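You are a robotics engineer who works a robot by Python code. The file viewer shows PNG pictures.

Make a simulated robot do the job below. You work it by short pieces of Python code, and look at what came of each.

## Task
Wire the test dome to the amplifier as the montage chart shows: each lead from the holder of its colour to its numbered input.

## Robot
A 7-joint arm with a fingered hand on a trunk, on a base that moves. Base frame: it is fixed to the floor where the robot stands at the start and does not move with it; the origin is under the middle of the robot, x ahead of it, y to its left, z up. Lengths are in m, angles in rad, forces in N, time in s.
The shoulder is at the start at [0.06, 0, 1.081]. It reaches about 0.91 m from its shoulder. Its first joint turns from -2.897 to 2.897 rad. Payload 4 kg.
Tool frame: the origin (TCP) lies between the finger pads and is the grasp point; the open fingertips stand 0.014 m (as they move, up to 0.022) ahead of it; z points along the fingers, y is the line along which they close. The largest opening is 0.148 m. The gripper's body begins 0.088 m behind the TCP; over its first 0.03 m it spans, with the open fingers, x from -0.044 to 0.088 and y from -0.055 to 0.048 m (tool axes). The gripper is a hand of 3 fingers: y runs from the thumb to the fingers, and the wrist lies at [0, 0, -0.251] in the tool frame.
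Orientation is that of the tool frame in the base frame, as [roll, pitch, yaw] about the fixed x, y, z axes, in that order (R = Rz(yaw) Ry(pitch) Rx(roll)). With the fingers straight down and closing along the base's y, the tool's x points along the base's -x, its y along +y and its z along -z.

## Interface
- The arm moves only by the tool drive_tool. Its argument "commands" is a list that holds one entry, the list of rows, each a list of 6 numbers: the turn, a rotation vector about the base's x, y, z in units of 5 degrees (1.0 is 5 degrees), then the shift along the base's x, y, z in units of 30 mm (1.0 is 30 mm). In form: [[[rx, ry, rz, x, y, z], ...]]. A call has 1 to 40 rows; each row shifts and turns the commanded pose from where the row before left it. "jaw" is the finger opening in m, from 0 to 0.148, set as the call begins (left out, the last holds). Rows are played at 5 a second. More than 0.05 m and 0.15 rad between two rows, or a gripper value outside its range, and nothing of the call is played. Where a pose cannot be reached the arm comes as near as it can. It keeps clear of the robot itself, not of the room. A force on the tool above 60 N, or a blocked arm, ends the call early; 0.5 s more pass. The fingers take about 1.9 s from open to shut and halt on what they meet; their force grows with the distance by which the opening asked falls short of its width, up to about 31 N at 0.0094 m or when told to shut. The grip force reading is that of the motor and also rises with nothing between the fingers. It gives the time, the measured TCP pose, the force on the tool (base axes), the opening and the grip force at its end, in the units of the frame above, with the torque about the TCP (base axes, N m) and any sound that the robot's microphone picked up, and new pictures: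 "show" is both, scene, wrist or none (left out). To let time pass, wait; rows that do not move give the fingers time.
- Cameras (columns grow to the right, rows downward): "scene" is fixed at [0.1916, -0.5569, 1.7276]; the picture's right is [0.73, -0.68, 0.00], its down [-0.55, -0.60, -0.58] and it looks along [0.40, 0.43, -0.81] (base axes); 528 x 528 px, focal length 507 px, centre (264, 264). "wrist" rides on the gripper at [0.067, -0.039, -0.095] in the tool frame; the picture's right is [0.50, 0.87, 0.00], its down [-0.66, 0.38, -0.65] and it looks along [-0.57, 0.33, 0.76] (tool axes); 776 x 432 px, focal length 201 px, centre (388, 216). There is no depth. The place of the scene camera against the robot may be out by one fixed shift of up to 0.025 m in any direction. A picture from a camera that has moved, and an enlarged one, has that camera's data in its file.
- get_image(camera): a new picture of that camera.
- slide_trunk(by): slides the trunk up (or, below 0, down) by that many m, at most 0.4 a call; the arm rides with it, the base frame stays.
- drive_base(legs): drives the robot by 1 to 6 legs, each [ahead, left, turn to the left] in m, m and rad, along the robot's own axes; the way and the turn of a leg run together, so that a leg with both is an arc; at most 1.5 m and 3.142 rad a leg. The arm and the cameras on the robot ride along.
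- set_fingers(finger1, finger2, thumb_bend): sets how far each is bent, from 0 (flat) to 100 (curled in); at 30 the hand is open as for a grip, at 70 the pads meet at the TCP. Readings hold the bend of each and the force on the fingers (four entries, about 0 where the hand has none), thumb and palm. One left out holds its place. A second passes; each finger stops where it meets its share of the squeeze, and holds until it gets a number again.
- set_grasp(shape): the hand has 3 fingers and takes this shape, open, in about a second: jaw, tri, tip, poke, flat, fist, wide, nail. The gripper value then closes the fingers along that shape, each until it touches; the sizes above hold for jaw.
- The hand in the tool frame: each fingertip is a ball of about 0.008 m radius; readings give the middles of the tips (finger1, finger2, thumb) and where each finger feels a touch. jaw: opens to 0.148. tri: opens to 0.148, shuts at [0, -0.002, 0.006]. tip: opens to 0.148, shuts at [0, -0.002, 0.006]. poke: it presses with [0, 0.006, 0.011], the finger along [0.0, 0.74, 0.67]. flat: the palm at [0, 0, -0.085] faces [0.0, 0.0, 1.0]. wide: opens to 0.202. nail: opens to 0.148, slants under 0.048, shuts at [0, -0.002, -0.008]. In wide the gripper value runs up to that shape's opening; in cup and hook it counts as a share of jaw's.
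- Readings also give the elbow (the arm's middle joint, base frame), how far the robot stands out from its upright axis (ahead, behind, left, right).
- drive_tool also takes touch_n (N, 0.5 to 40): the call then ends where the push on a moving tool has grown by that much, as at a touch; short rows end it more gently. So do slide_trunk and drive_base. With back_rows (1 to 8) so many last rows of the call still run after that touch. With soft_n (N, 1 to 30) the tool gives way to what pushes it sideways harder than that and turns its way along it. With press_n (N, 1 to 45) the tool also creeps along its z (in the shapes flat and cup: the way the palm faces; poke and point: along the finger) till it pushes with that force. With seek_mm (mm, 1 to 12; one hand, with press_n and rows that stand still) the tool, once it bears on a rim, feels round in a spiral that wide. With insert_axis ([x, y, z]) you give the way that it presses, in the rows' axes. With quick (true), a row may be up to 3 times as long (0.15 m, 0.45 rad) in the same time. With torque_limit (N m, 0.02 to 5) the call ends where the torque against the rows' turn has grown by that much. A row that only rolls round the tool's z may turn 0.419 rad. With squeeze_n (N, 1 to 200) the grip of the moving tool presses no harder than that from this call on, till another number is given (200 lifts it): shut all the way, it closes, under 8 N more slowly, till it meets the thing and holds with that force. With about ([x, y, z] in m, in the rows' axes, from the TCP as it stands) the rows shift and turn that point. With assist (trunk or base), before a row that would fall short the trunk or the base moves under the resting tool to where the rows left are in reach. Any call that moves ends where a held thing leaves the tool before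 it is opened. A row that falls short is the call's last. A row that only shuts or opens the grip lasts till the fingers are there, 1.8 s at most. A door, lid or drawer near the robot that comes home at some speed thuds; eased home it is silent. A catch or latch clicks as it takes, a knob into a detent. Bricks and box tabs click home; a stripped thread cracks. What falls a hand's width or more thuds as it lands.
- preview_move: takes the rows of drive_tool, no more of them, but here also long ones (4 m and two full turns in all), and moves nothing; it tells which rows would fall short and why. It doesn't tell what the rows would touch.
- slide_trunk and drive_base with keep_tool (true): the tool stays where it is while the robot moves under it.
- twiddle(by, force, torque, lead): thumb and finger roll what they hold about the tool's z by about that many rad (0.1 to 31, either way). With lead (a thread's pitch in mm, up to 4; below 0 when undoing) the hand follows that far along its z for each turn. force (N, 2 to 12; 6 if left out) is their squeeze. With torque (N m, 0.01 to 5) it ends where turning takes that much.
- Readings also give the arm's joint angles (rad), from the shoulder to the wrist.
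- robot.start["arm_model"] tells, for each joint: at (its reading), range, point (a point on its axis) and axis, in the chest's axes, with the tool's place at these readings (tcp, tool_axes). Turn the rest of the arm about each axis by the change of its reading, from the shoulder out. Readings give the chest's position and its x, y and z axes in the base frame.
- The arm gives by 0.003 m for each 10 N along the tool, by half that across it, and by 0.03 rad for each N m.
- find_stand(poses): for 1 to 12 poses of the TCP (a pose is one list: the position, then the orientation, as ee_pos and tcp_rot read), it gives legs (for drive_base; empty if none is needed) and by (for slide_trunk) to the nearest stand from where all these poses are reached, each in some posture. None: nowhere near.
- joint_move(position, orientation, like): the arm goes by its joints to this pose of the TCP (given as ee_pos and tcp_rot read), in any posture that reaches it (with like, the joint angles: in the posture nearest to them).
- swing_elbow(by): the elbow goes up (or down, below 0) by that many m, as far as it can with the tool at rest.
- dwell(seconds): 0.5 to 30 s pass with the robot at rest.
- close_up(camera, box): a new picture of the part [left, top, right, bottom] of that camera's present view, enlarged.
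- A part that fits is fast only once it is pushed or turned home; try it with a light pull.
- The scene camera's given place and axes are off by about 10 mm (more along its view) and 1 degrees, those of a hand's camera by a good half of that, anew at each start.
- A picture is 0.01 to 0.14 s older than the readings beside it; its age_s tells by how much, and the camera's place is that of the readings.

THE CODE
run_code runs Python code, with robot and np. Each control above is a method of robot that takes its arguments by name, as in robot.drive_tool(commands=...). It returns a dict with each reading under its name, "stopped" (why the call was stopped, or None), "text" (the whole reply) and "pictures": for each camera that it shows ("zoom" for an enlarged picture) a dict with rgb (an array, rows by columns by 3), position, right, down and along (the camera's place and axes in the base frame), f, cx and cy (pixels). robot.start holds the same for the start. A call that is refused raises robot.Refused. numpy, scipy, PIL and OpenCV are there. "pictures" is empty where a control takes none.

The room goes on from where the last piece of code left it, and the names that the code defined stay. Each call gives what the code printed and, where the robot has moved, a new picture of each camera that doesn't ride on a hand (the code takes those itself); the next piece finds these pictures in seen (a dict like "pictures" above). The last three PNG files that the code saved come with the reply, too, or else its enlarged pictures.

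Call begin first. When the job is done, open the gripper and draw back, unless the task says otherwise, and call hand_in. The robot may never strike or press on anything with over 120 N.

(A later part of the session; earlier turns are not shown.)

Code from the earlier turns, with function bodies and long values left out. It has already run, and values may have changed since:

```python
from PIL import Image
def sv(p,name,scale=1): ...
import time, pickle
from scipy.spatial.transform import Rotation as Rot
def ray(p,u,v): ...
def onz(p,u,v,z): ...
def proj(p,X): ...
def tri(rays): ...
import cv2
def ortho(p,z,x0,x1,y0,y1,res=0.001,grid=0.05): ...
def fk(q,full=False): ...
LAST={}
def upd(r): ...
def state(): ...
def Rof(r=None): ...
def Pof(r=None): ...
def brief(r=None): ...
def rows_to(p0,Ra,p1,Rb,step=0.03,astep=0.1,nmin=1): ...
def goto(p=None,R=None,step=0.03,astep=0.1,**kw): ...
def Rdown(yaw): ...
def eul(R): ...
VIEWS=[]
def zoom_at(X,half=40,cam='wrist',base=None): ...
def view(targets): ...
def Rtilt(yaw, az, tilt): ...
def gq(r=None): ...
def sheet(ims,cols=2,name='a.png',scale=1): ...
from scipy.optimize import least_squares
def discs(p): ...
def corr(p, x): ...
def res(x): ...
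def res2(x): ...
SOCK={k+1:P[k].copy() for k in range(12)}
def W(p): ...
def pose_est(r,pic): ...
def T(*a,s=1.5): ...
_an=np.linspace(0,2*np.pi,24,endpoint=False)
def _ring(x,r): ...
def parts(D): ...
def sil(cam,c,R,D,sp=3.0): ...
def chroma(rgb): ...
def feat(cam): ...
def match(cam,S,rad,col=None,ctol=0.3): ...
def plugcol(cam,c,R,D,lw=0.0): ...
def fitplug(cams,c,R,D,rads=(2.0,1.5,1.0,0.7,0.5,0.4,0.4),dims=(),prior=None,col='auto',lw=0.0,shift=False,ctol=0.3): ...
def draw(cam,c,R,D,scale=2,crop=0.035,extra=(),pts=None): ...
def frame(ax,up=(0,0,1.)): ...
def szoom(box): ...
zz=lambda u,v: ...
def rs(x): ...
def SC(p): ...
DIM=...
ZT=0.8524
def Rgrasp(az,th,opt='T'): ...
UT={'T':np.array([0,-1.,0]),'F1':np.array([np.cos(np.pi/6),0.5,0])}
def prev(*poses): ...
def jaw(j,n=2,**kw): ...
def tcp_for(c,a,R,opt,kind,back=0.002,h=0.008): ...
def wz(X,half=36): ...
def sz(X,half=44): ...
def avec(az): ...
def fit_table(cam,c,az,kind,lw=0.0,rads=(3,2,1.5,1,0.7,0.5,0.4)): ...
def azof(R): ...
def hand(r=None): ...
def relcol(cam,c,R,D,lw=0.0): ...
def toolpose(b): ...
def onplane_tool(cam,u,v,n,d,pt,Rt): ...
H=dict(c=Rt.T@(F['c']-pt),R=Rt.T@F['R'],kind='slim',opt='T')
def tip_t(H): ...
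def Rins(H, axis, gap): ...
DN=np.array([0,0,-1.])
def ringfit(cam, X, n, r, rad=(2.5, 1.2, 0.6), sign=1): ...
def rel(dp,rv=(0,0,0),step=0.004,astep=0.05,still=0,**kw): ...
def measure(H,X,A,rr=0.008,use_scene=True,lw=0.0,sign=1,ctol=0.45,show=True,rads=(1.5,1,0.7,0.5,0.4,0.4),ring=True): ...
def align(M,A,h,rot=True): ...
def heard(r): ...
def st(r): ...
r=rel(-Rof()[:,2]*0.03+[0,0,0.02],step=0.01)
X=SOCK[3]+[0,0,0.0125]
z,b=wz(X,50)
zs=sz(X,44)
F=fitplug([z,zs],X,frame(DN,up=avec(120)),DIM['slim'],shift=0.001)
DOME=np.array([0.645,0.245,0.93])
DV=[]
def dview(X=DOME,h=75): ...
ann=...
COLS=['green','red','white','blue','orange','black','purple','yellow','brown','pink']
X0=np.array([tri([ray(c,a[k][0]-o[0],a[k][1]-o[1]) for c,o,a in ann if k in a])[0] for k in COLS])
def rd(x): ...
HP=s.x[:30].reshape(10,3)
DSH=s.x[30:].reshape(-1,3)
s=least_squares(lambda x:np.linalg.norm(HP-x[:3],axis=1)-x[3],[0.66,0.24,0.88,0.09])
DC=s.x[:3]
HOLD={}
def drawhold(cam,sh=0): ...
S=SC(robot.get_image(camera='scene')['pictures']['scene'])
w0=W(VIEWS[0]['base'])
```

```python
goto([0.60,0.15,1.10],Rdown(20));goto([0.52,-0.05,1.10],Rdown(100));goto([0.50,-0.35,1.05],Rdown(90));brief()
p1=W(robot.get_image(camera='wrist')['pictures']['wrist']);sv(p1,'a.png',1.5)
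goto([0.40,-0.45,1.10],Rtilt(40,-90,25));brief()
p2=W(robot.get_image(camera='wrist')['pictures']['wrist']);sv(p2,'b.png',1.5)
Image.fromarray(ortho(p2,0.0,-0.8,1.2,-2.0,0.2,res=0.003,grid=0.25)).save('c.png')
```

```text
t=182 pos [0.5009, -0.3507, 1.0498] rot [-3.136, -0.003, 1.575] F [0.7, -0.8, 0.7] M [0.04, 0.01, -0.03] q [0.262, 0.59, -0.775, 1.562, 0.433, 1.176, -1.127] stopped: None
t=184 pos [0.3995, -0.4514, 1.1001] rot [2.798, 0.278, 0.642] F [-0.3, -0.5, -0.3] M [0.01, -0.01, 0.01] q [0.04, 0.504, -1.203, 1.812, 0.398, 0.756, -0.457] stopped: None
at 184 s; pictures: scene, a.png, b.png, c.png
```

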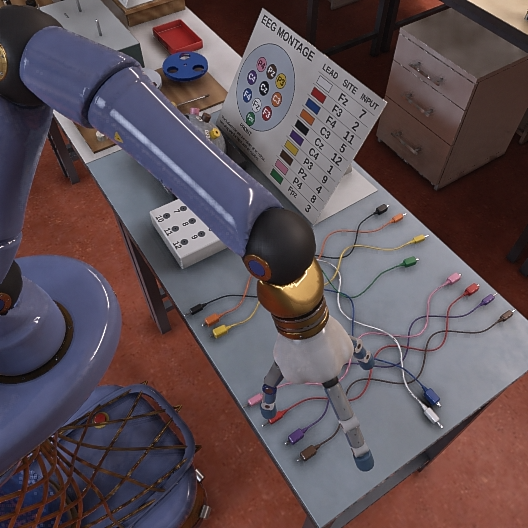

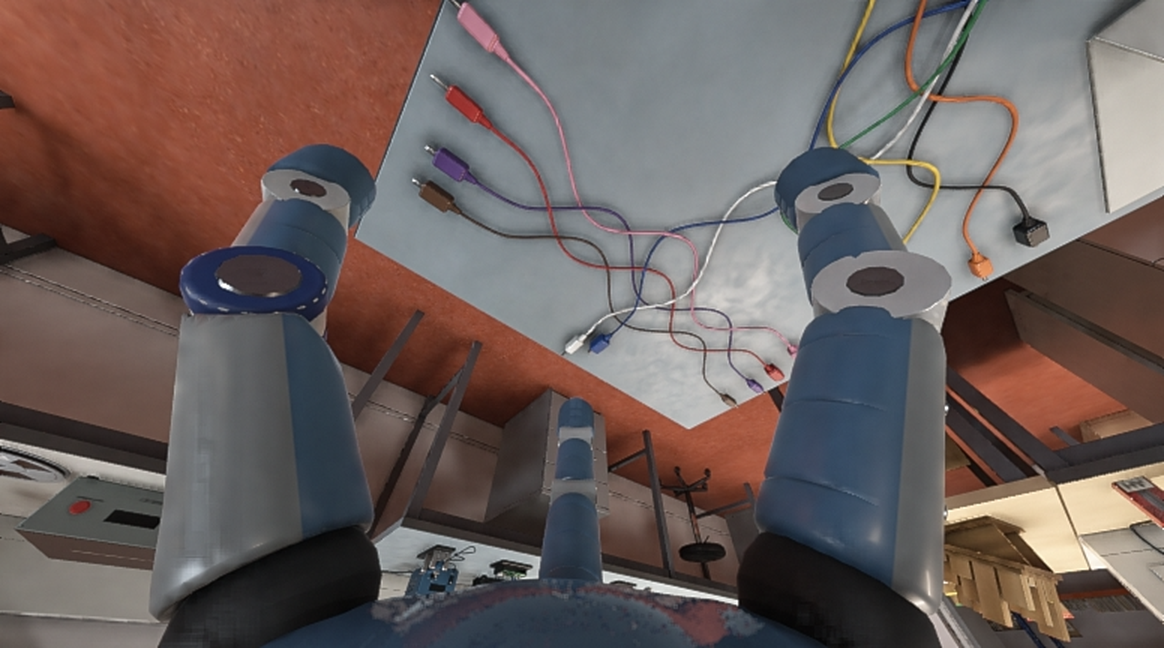

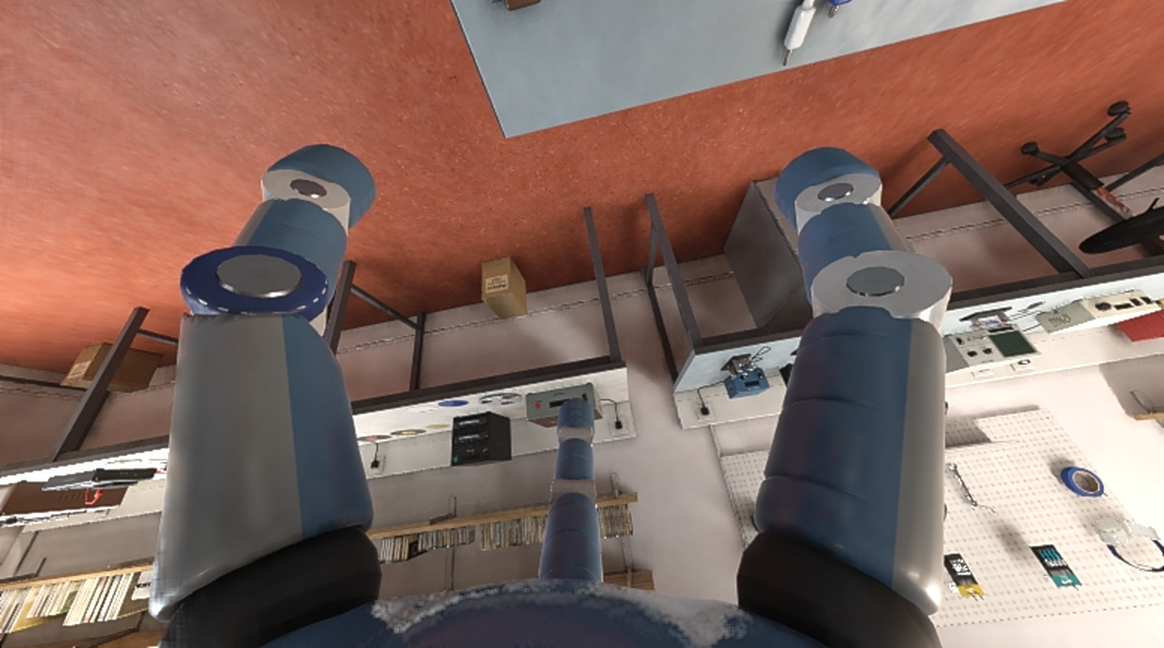

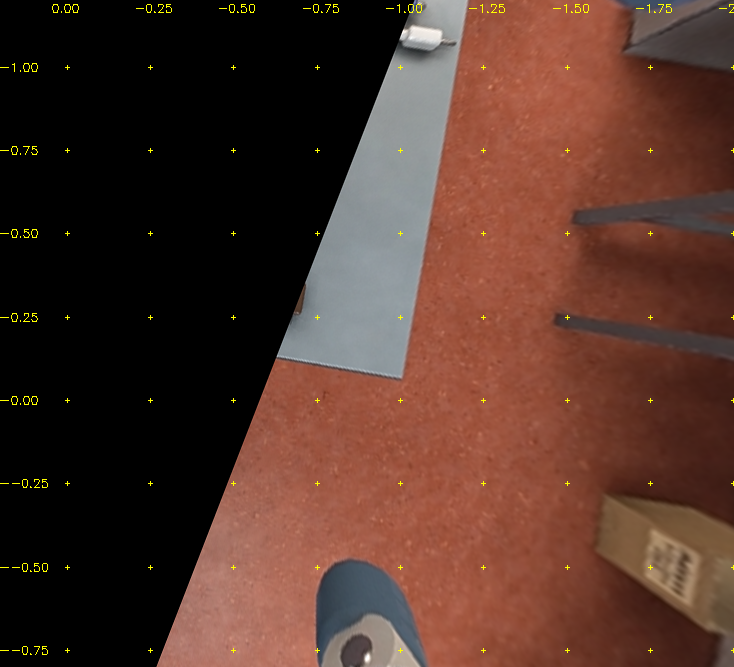

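```python
goto([0.36,-0.42,1.08],Rdown(60));
r=upd(robot.drive_base(legs=[[-0.06,-0.38,0]]));brief();print(r['robot x, y, heading'])
def tmap(x0=0.33,x1=0.98,y0=-0.62,y1=0.16,res=0.0007,z=None,name='m.png',grid=0.05):
    z=z or ZT+0.006;global MAPS
    base=SC(robot.get_image(camera='scene')['pictures']['scene'])
    cs=proj(base,np.array([[x,y,z] for x in (x0,x1) for y in (y0,y1)]));u0,v0=np.clip(cs.min(0),0,528);u1,v1=np.clip(cs.max(0),0,528)
    xs=np.arange(x1,x0,-res);ys=np.arange(y1,y0,-res);Y,X=np.meshgrid(ys,xs);P=np.stack([X,Y,np.full_like(X,z)],-1).reshape(-1,3)
    out=ortho(base,z,x0,x1,y0,y1,res,grid=0);uvb=proj(base,P);T_=176
    for u in np.arange(u0,u1,T_-8):
        for v in np.arange(v0,v1,T_-8):
            uu=int(min(u,528-T_));vv=int(min(v,528-T_))
            if not ((uvb[:,0]>uu)&(uvb[:,0]<uu+T_)&(uvb[:,1]>vv)&(uvb[:,1]<vv+T_)).any(): continue
            c=SC(szoom([uu,vv,uu+T_,vv+T_]));uv=proj(c,P).reshape(X.shape+(2,));m=(uv>3).all(-1)&(uv<525).all(-1)
            out[m]=ortho(c,z,x0,x1,y0,y1,res,grid=0)[m]
    MAPS=dict(im=out.copy(),x1=x1,y1=y1,res=res)
    for x in np.arange(np.ceil(x0/grid)*grid,x1,grid):
        r_=int(round((x1-x)/res));cv2.putText(out,'%.2f'%x,(2,r_+4),0,0.4,(255,255,0),1)
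        for y in np.arange(np.ceil(y0/grid)*grid,y1,grid):
            cv2.drawMarker(out,(int(round((y1-y)/res)),r_),(255,255,0),cv2.MARKER_CROSS,5,1)
    for y in np.arange(np.ceil(y0/grid)*grid,y1,grid): cv2.putText(out,'%.2f'%y,(int(round((y1-y)/res))-16,12),0,0.4,(255,255,0),1)
    Image.fromarray(out).save(name)
t=time.time();tmap();print(time.time()-t)
```

```text
t=189 pos [0.3019, -0.809, 1.0797] rot [3.138, -0.006, 1.049] F [0.3, 0.8, 0.1] M [-0.05, -0.02, -0.02] q [0.456, 0.52, -0.927, 1.632, 0.443, 1.215, -0.951] stopped: None
[0.0414, -0.3885, 0.005]
14.654901504516602
at 189 s; pictures: scene, m.png
```

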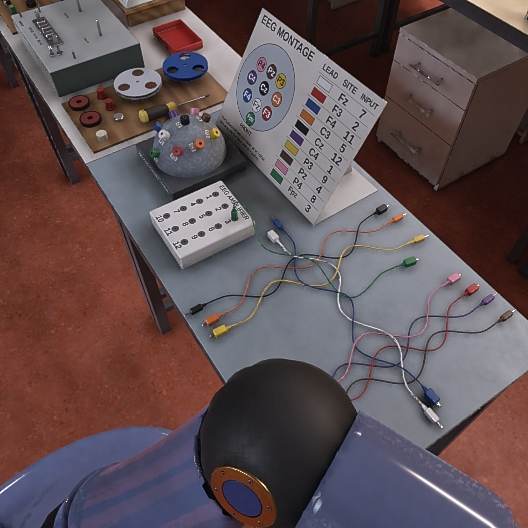

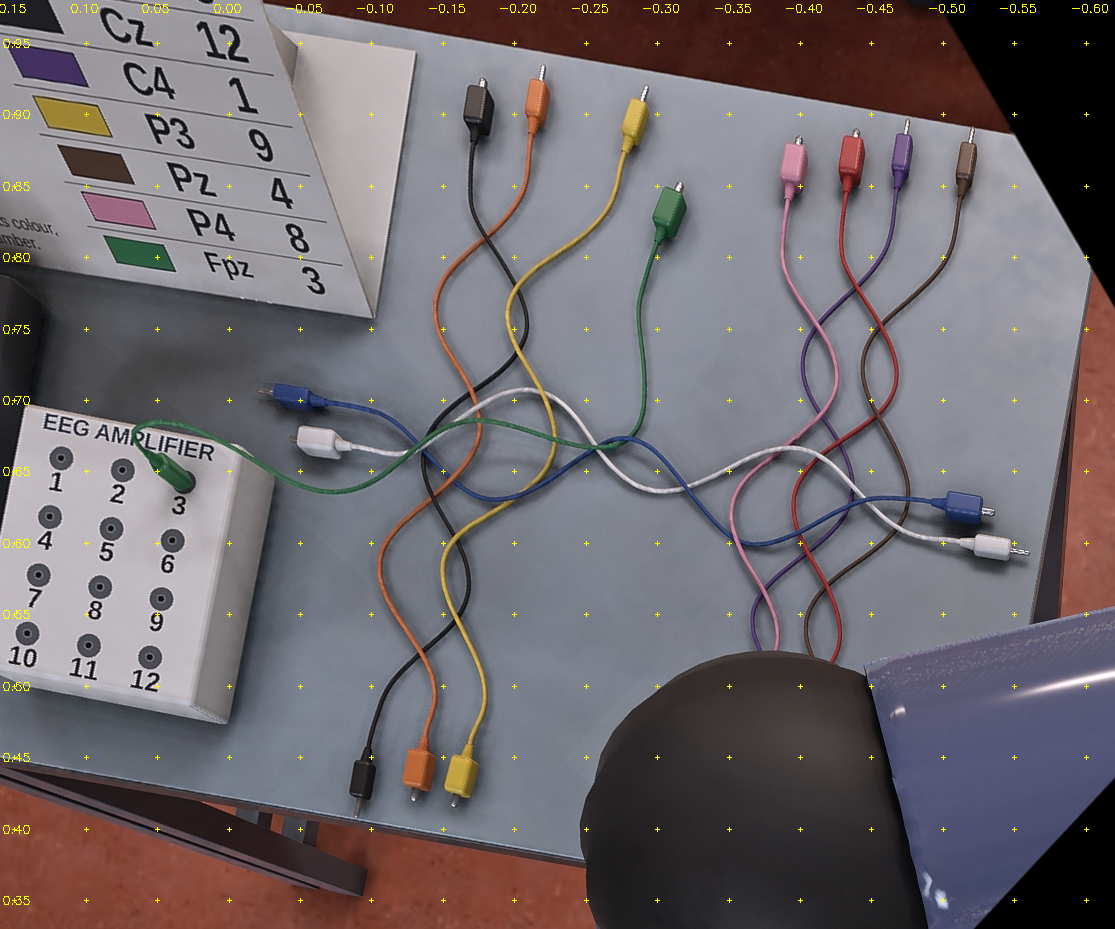

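```python
LW={'white':0.6,'black':0.6,'brown':0.3}
JO={'slim':0.026,'thick':0.029}
PINCH={'slim':np.array([0.0078,0.006]),'thick':np.array([0.0089,0.006])}
def grasp_pose(c,az,kind,opt='T',th=55,back=0.003,side=0.0):
    R=Rgrasp(az,th,opt);a=avec(az);pin=-UT[opt]*PINCH[kind][0]+[0,0,PINCH[kind][1]]
    P=np.array(c,float)-a*back+avec(az+90)*side;P[2]=ZT+0.009
    return P-R@pin,R
def locate(colr,kind,xy,az,cam=None):
    c=np.array([xy[0],xy[1],ZT+DIM[kind]['w']/2]);cam=cam or sz(c,44)
    F=fit_table(cam,c,az,kind,lw=LW.get(colr,0));print('located',colr,F['c'],'az %.1f'%azof(F['R']),F['n'],'%.2f'%F['rms'])
    F['im']=draw(cam,F['c'],F['R'],F['D'],crop=0.05);return F
def hover(colr,kind,F,opt='T',th=55,back=0.003,via=0.08):
    global G
    c,az=F['c'],azof(F['R']);pg,Rg=grasp_pose(c,az,kind,opt,th,back);ph=pg-Rg[:,2]*0.022+[0,0,0.008]
    txt=prev((ph+[0,0,via],Rg),(pg,Rg));print(txt.split('\n')[0])
    goto(ph+[0,0,via],Rg,jaw=JO[kind]);goto(ph,Rg,step=0.015);brief()
    z,b=wz(c,45);pt,Rt=toolpose(b);F2=fit_table(z,c,az,kind,lw=LW.get(colr,0),rads=(2.5,2,1.5,1,0.7,0.5))
    print('wrist',F2['c'],'az %.1f'%azof(F2['R']),F2['n'],'%.2f'%F2['rms'],'diff',(F2['c']-c)*1e3,'cam-ee',(pt-Pof())*1e3)
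    G=dict(colr=colr,kind=kind,opt=opt,th=th,back=back,F=F2,pt=pt,Rt=Rt)
    sheet([F['im'],draw(z,F2['c'],F2['R'],F2['D'],crop=0.05)],2,'a.png')
F=locate('blue','thick',(0.625,-0.515),-98)
goto([0.50,-0.55,1.05],Rdown(180))
hover('blue','thick',F)
```

```text
located blue [ 0.6243 -0.5144  0.8598] az -100.0 193 0.12
every row is in reach
t=198 pos [0.6278, -0.4934, 0.8943] rot [-2.179, 0.001, 2.967] F [-0.5, 0.1, -0.1] M [0.0, 0.01, 0.0] q [-0.504, 1.227, -0.604, 1.236, -0.354, 1.159, -1.021] stopped: None
wrist [ 0.6257 -0.5167  0.8596] az -99.4 141 0.09 diff [ 1.4377 -2.3236 -0.1868] cam-ee [-0.608  -0.9751  0.3057]
at 198 s; pictures: scene, a.png
```

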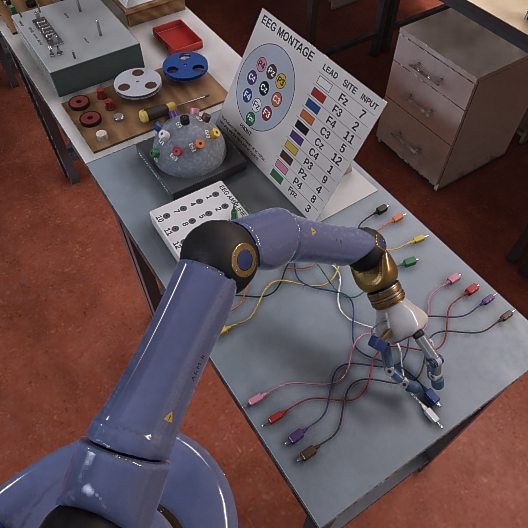

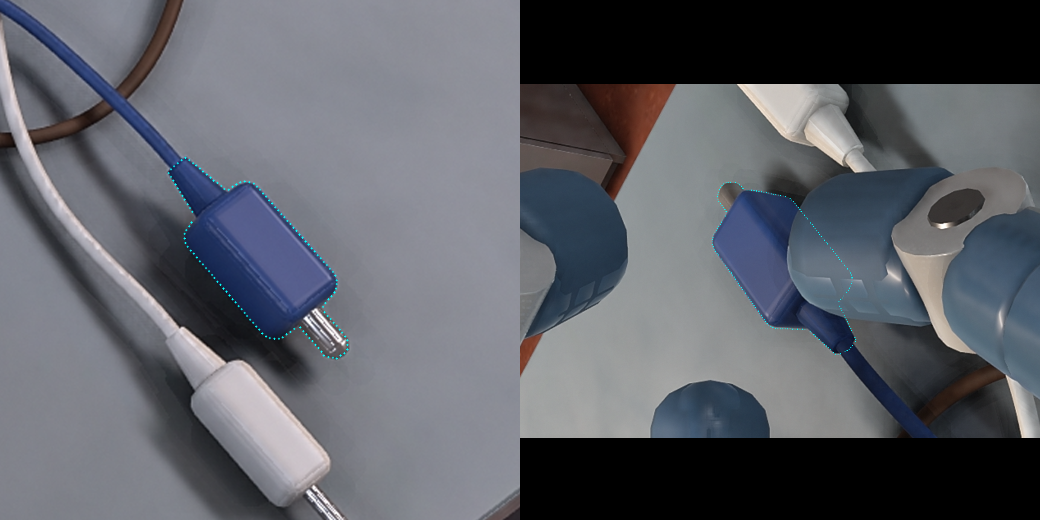

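```python
def descend(side=0.0):
    F=G['F'];pg,Rg=grasp_pose(F['c'],azof(F['R']),G['kind'],G['opt'],G['th'],G['back'],side)
    rv=Rot.from_matrix(Rg@G['Rt'].T).as_rotvec()
    rel(pg+[0,0,0.007]-G['pt'],rv,step=0.008)
    r=rel([0,0,-0.012],step=0.0015,touch_n=2.2);G['pg']=pg
    print('touch dz %.1f'%((Pof()-pg)[2]*1e3),'xy',(Pof()-pg)[:2]*1e3,r['finger forces'],r['wrist_force'],bool(r['stopped']))
    return r
def close(sq=18,lift=0.02):
    global H
    F=G['F'];r=jaw(0.0,6,squeeze_n=sq);hand()
    p,R=Pof(),Rof()
    r=rel([0,0,lift],step=0.005);hand()
    u=UT[G['opt']];y=-u;x=np.cross(y,[0,0,1.]);B=np.stack([x,y,[0,0,1.]],1)
    an=np.radians(90-G['th']-4);a=np.array([0,-np.sin(an),np.cos(an)])
    c0={'slim':np.array([0.0,0.0064,0.0083]),'thick':np.array([0.0,0.0075,0.0085])}[G['kind']]+a*(G['back']-0.002)
    H=dict(c=B@c0,R=B@frame(a,up=(0,-1,0)),kind=G['kind'],opt=G['opt'],colr=G['colr'])
def inhand(use_scene=True,name='a.png',rads=(3,2,1.5,1,0.7,0.5,0.4,0.4),dims=()):
    D=DIM[H['kind']];b=robot.get_image(camera='wrist')['pictures']['wrist'];pt,Rt=toolpose(b)
    cc=pt+Rt@H['c'];R_=Rt@H['R'];cs=[W(zoom_at(cc,48,base=W(b)))]
    if use_scene: cs.append(sz(cc,44))
    col=relcol(cs[0],cc,R_,D,LW.get(H['colr'],0))
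    F=fitplug(cs,cc,R_,D,col=col,shift=0.0015 if use_scene else False,rads=rads,ctol=0.4,prior=(0.002,0.15),dims=dims)
    H.update(c=Rt.T@(F['c']-pt),R=Rt.T@F['R'])
    print('inhand',H['c']*1e3,H['R'][:,0],'n',[len(d[1]) for d in F['data']],'rms %.2f'%F['rms'],F['sh'][-1]*1e3)
    sheet([draw(cm,F['c']+F['sh'][i],F['R'],F['D'],pts=F['data'][i][2],crop=0.04) for i,cm in enumerate(cs)],2,name);return F
descend(side=0.0015)
close()
DIM['thick'].update(w=0.0142,L=0.0255,rc=0.0025)
F=inhand()
```

```text
touch dz -1.1 xy [-0.263   0.1111] [0.0, 0.8, 0.0, 0.0, 0.1, 0.0] [0.6, 0.4, 2.0] True
w 0.0048 gf 18.1 bend [67.0, 67.0, 70.0] ff [14.1, 14.1, 0.0, 0.0, 13.8, 0.0] F [0.7, -0.5, 2.0] 
  tips [[0.013, 0.006, 0.005], [-0.0118, 0.0056, 0.0063], [0.0003, -0.0035, 0.0038]] 
  touch [[0.008, 0.0055, 0.0052], [-0.0066, 0.0056, 0.0051], [-0.0002, 0.0005, 0.0071]]
w 0.0048 gf 17.7 bend [67.0, 67.0, 70.0] ff [14.5, 14.3, 0.0, 0.0, 12.6, 0.0] F [-0.2, -0.6, 0.8] 
  tips [[0.013, 0.006, 0.005], [-0.0118, 0.0056, 0.0063], [0.0003, -0.0035, 0.0038]] 
  touch [[0.0073, 0.0066, 0.005], [-0.007, 0.0061, 0.0065], [-0.0004, 0.0009, 0.0066]]
inhand [0.6866 8.0155 7.1009] [ 0.0055 -0.4642  0.8857] n [99, 137] rms 0.11 [-1.507   1.776  -0.4019]
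at 205 s; pictures: scene, a.png
```

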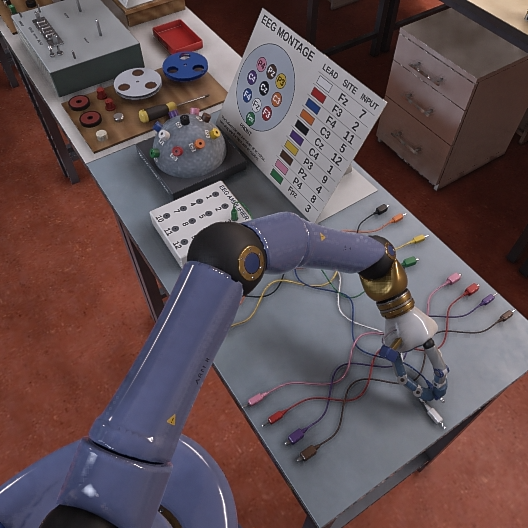

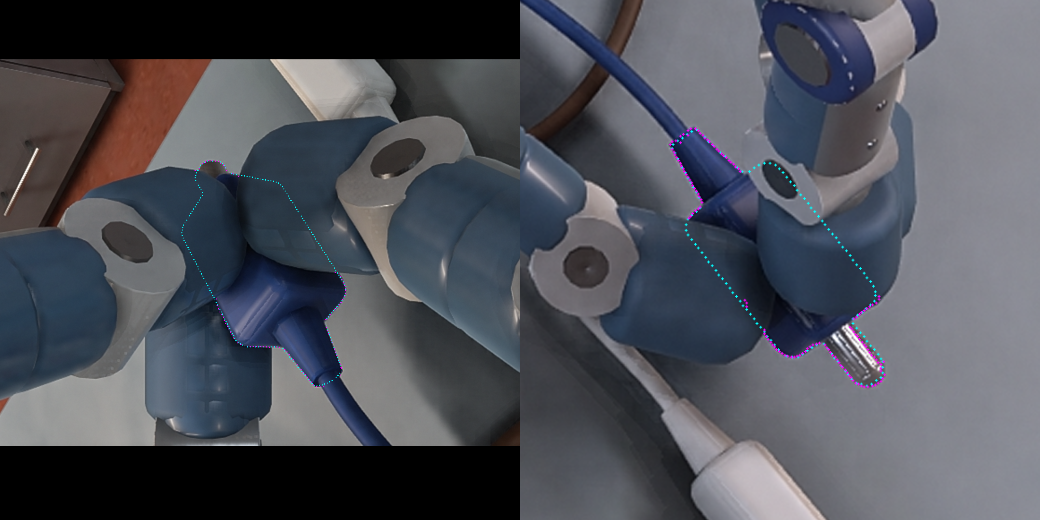

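```python
print(prev((Pof()+avec(-100)*0.25,Rof())))
r=rel(avec(-100)*0.12+[0,0,0.01],step=0.008);brief()
tmap(x0=0.40,x1=0.95,y0=-0.62,y1=0.05)
```

```text
every row is in reach
fingertips at the last pose, as now bent (base frame): [[0.572, -0.759, 0.883], [0.596, -0.764, 0.883], [0.584, -0.766, 0.891]]
t=209 pos [0.6084, -0.6327, 0.9018] rot [-2.186, -0.007, 2.973] F [0.5, -1.0, -0.2] M [0.0, -0.03, -0.02] q [-0.323, 1.164, -0.653, 1.401, -0.454, 0.895, -1.103] stopped: None
at 209 s; pictures: scene, m.png
```

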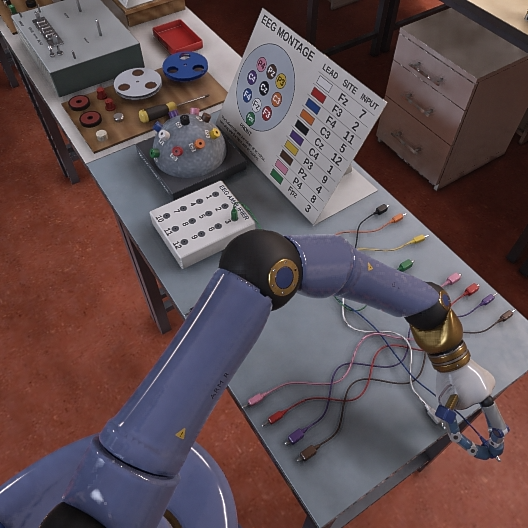

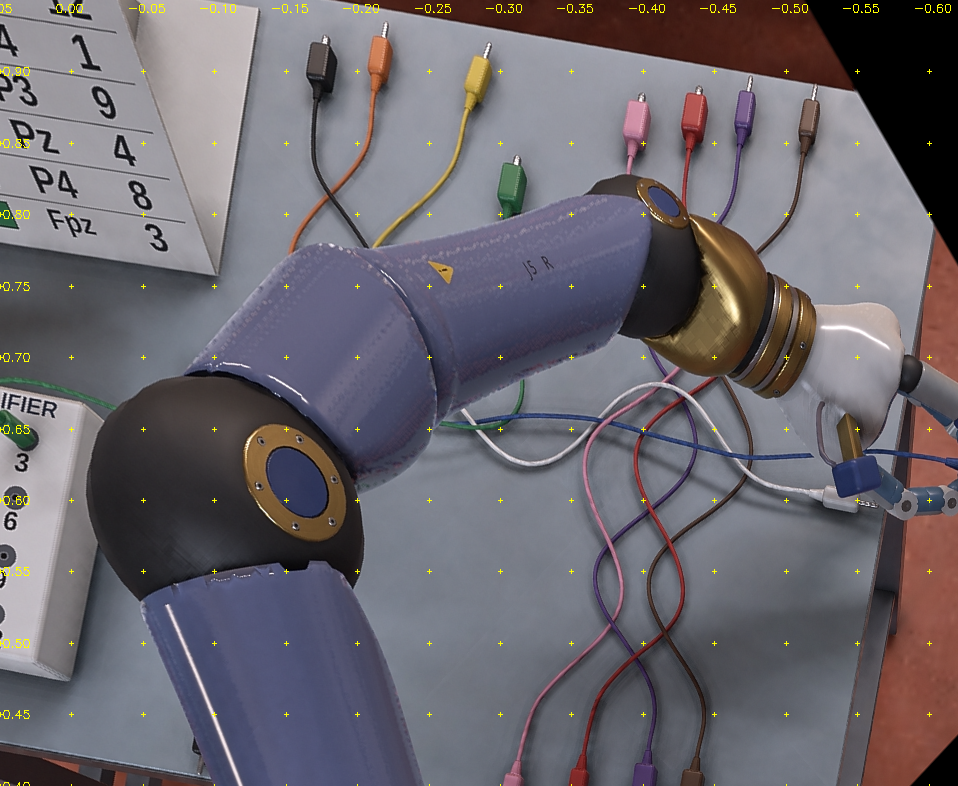

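```python
rel([0,0,0.02],step=0.008)
r=upd(robot.drive_base(legs=[[-0.025,-0.15,0]],touch_n=6));brief();print(r['robot x, y, heading'])
tmap(x0=0.40,x1=0.95,y0=-0.62,y1=0.05)
```

```text
t=214 pos [0.5843, -0.7811, 0.9217] rot [-2.186, -0.007, 2.973] F [-0.3, 0.9, -0.7] M [0.0, 0.0, -0.02] q [-0.326, 1.122, -0.658, 1.412, -0.463, 0.915, -1.126] stopped: None
[0.0137, -0.5419, 0.007]
at 214 s; pictures: scene, m.png
```

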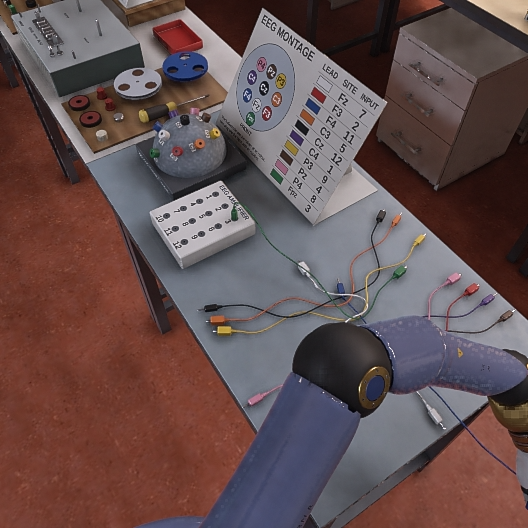

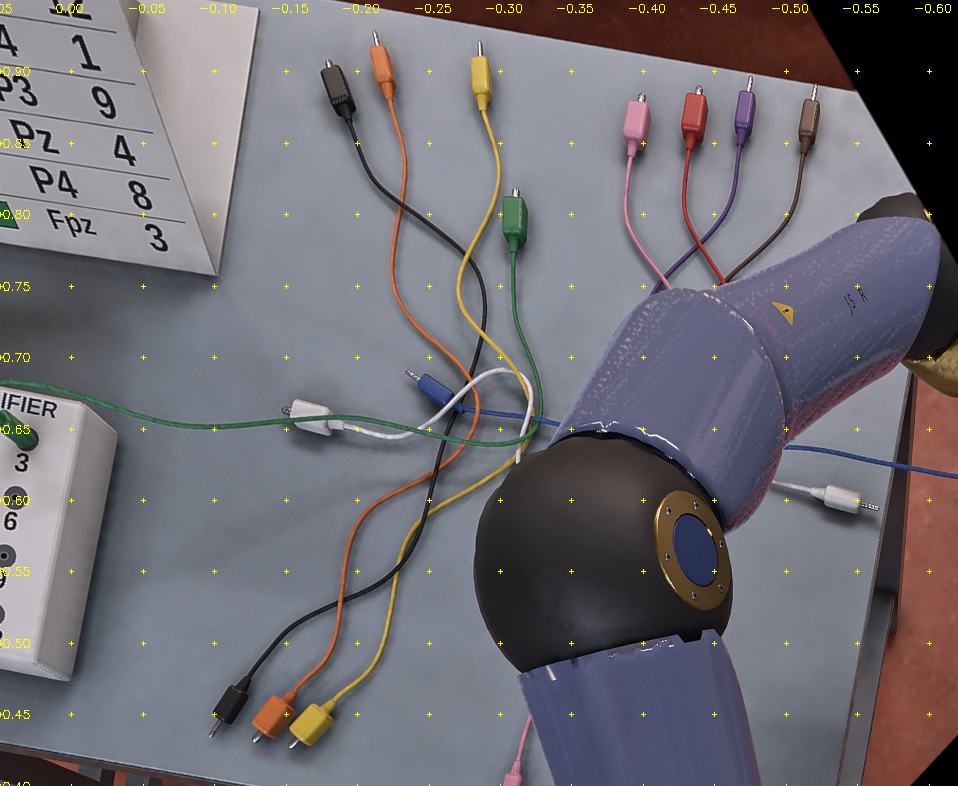

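```python
p=Pof();R=Rof()
r=upd(robot.swing_elbow(by=-0.15));brief();print(r['elbow'])
a=sz(np.array([0.67,-0.27,0.86]),44);b_=sz(np.array([0.65,-0.38,0.86]),44)
sheet([a,b_],2,'a.png',1.5)
```

```text
t=215 pos [0.5844, -0.781, 0.9217] rot [-2.186, -0.007, 2.975] F [0.2, 0.1, -0.2] M [0.01, -0.01, -0.01] q [-0.618, 1.625, -1.48, 1.419, 0.714, 1.005, -1.892] stopped: None
[0.369, -0.3735, 1.0992]
at 216 s; pictures: scene, a.png
```

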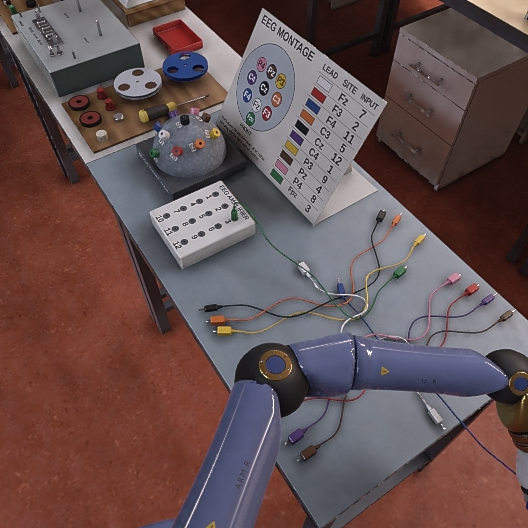

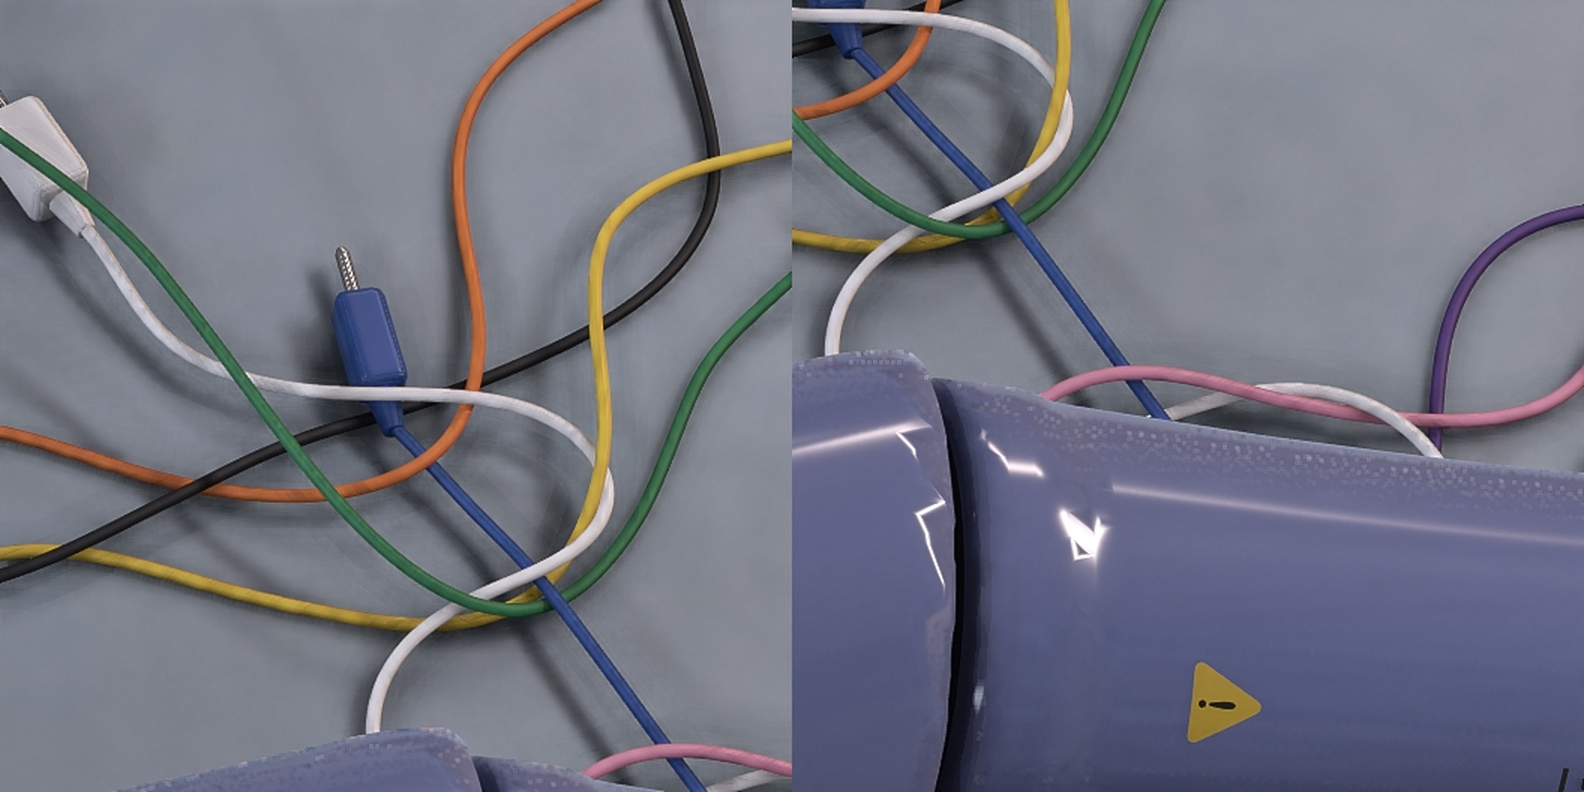

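```python
snag=np.array([0.665,-0.275,0.86]);print(np.linalg.norm(Pof()-snag))
R1=Rgrasp(-80,75);R2=Rgrasp(-50,90)
P1=np.array([0.57,-0.70,1.08]);P2=np.array([0.56,-0.55,1.26])
print(np.linalg.norm(P1-snag),np.linalg.norm(P2-snag));print(prev((P1,R1),(P2,R2),(P2+[0,0,0.2],R2)))
goto(P1,R1,step=0.015,astep=0.05);goto(P2,R2,step=0.015,astep=0.05);brief()
sheet([sz(np.array([0.66,-0.33,0.87]),110)],1,'a.png',1.8)
```

```text
0.5160806622999936
0.4879036790187178 0.4966387016735607
every row is in reach
fingertips at the last pose, as now bent (base frame): [[0.553, -0.562, 1.454], [0.572, -0.547, 1.453], [0.562, -0.554, 1.462]]
t=222 pos [0.5601, -0.5477, 1.2585] rot [-1.57, 0.001, -2.448] F [0.5, 0.6, 0.1] M [0.03, 0.02, 0.02] q [-1.529, 1.466, -1.901, 2.082, 0.419, 0.36, -2.281] stopped: None
at 223 s; pictures: scene, a.png
```

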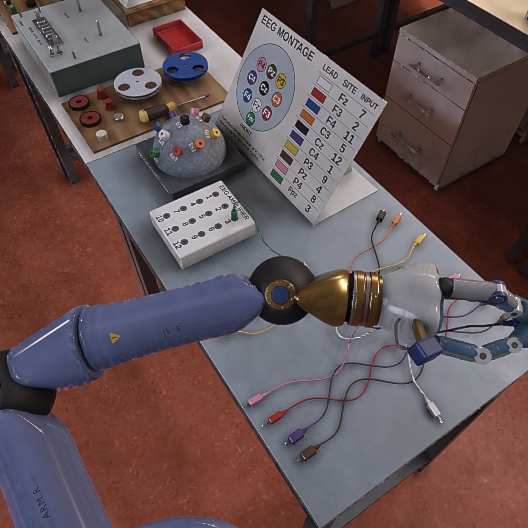

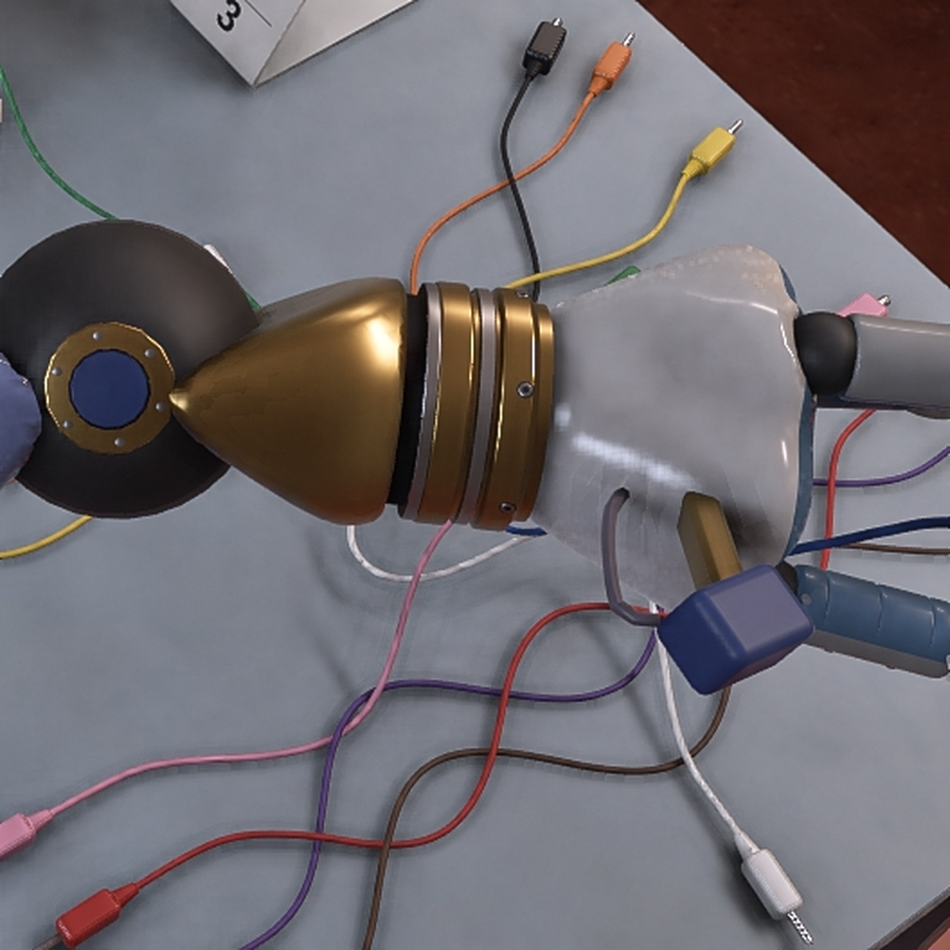

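```python
R3=Rgrasp(20,80);print(prev((P2,R3)))
goto(P2,R3,astep=0.06);brief();print(LAST['elbow'])
sheet([sz(np.array([0.66,-0.33,0.87]),90)],1,'a.png',1.8)
sv(robot.get_image(camera='wrist')['pictures']['wrist'],'b.png')
```

```text
every row is in reach
fingertips at the last pose, as now bent (base frame): [[0.567, -0.56, 1.255], [0.559, -0.538, 1.255], [0.564, -0.549, 1.262]]
t=227 pos [0.5599, -0.5503, 1.2625] rot [-1.748, 0.002, -1.215] F [0.2, 0.5, -0.1] M [0.01, 0.01, -0.04] q [-1.897, 0.208, -2.344, 2.349, -1.129, -0.939, -2.217] stopped: None
[0.0863, -0.4899, 1.4661]
at 228 s; pictures: scene, a.png, b.png
```

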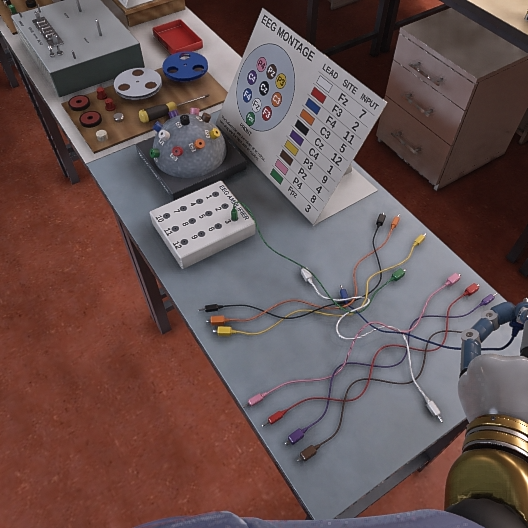

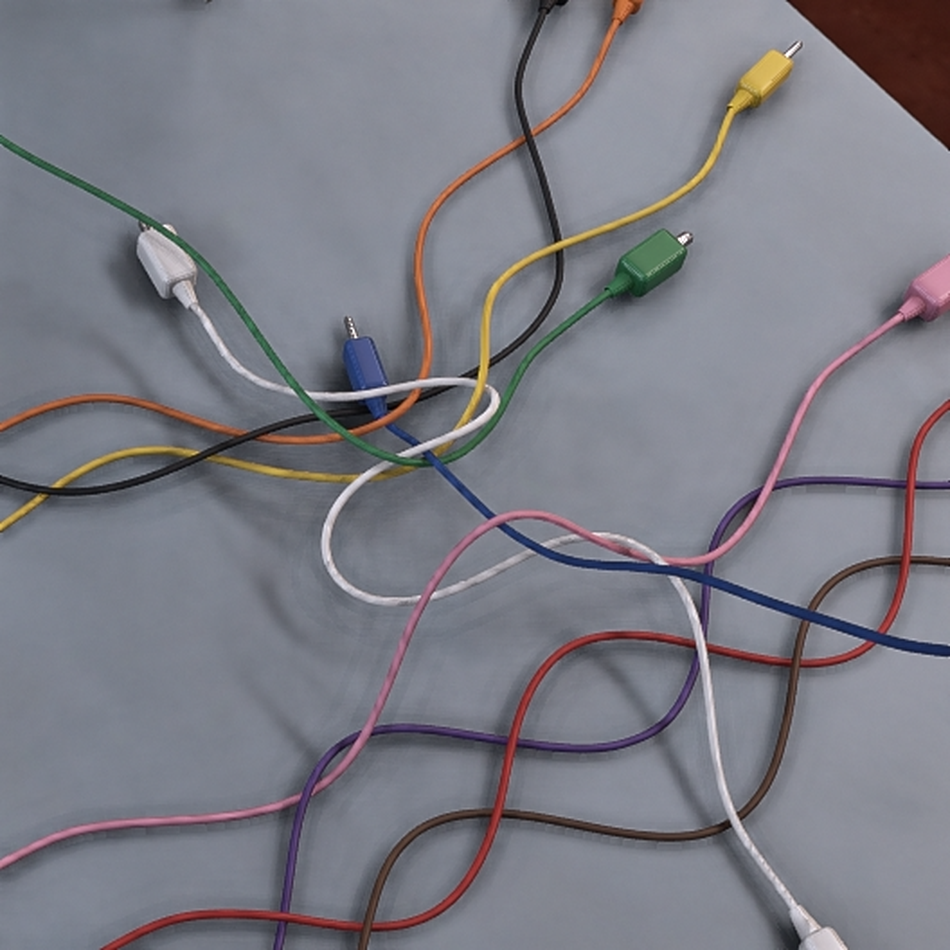

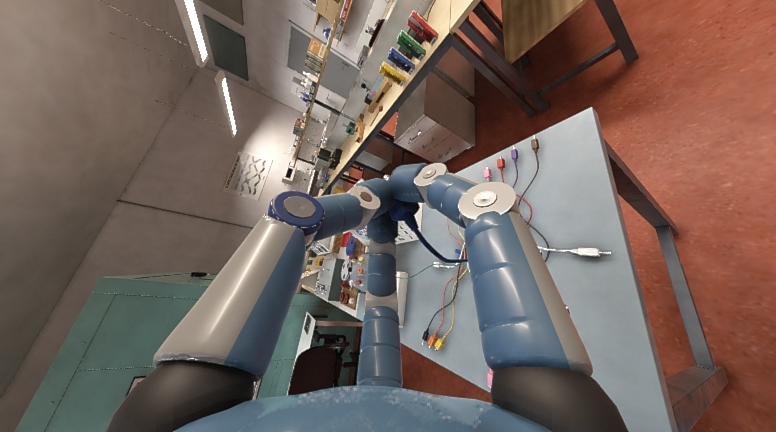

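```python
ims=[]
for i in range(3):
    r=rel([0.005,0.01,0.04],step=0.005);print(r['ee_pos'],r['wrist_force'])
    ims.append(sz(np.array([0.65,-0.33,0.89]),80))
sheet(ims,3,'a.png')
```

```text
[0.5662, -0.5386, 1.3018] [0.2, 0.3, -0.6]
[0.5707, -0.5285, 1.3413] [-0.6, 0.6, -0.5]
[0.5773, -0.5208, 1.3814] [-0.5, 0.0, -1.1]
at 238 s; pictures: scene, a.png
```

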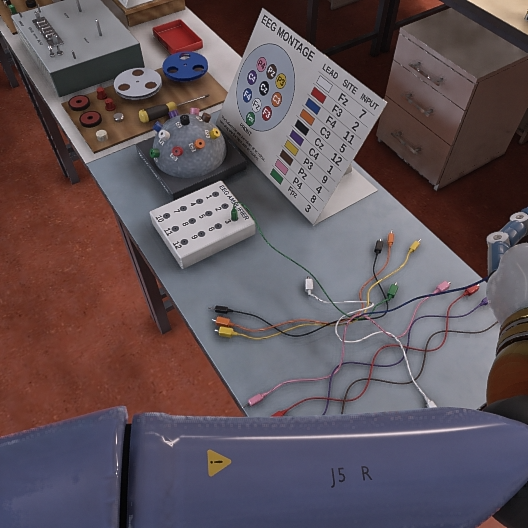

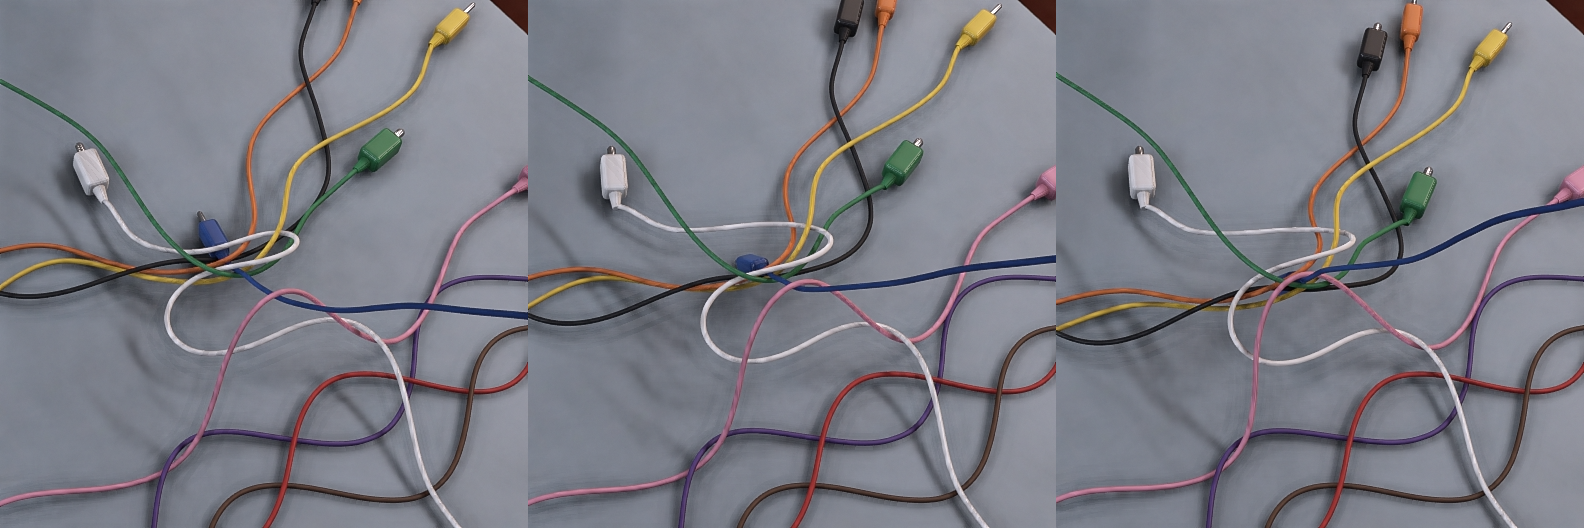

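```python
a=SC(szoom([318,272,406,360]))
b=robot.get_image(camera='wrist')['pictures']['wrist'];X=np.array([0.62,-0.37,0.93]);print(proj(W(b),X))
z=W(zoom_at(X,36,base=W(b)))
sheet([a],1,'a.png',2);sv(z,'b.png',1.3)
```

```text
[523.5287 272.5811]
at 243 s; pictures: a.png, b.png
```

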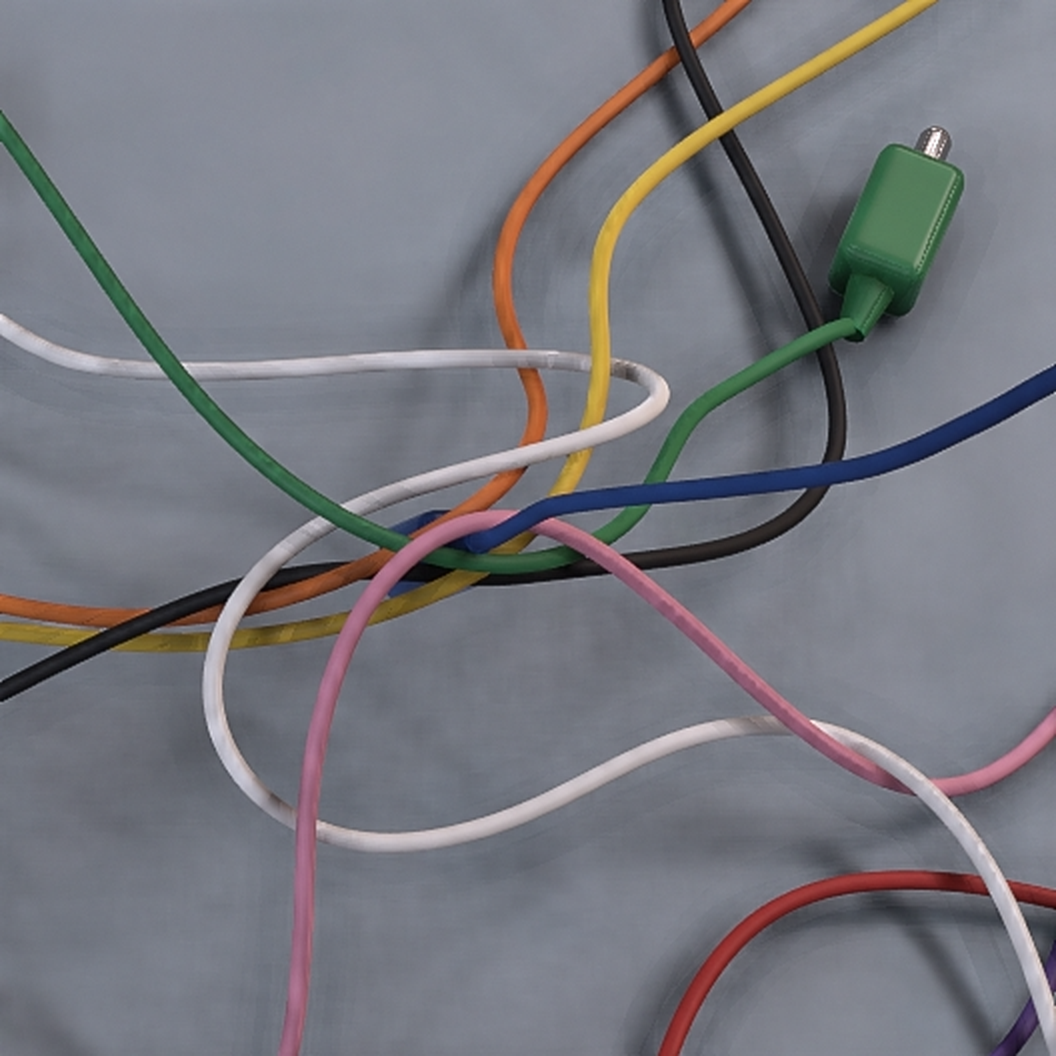

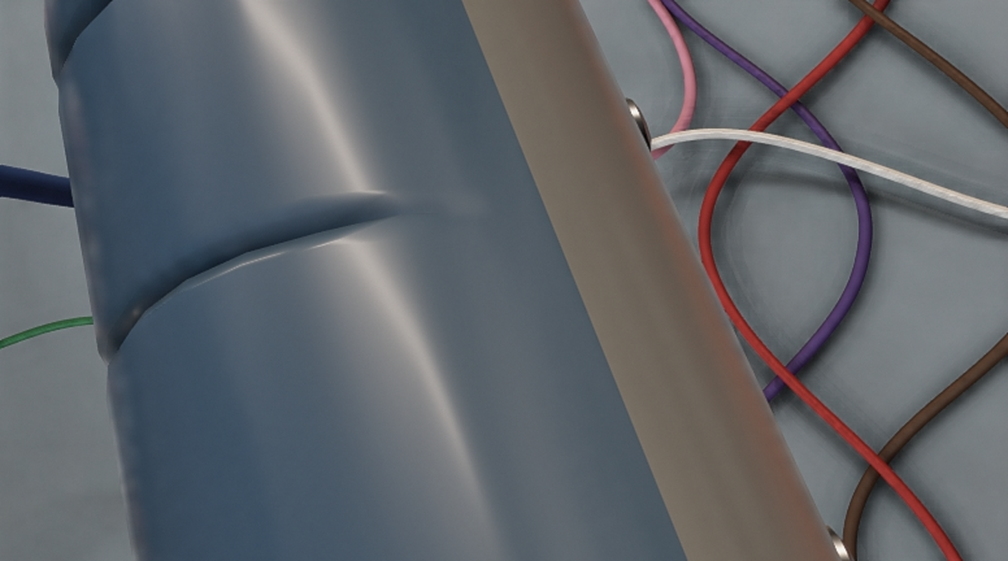

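```python
ims=[]
R4=Rgrasp(50,80)
print(prev(([0.60,-0.38,1.41],R4),([0.62,-0.22,1.40],R4),([0.62,-0.12,1.37],R4)))
for p in ([0.60,-0.38,1.41],[0.62,-0.22,1.40]):
    r=goto(p,R4,step=0.012);print(r['ee_pos'],r['wrist_force'])
    ims.append(sz(np.array([0.65,-0.33,0.89]),80))
b=robot.get_image(camera='wrist')['pictures']['wrist'];sv(b,'b.png',1.5)
sheet(ims,2,'a.png')
```

```text
every row is in reach
fingertips at the last pose, as now bent (base frame): [[0.631, -0.124, 1.364], [0.612, -0.109, 1.363], [0.621, -0.116, 1.37]]
STOP stopped in row 13: the held thing left the tool; the commanded pose is now the measured one
[0.5989, -0.3793, 1.4092] [0.9, -0.8, -0.2]
STOP stopped in row 1: the held thing left the tool; the commanded pose is now the measured one
[0.5989, -0.3793, 1.409] [-0.1, 0.5, 1.3]
at 257 s; pictures: scene, b.png, a.png
```

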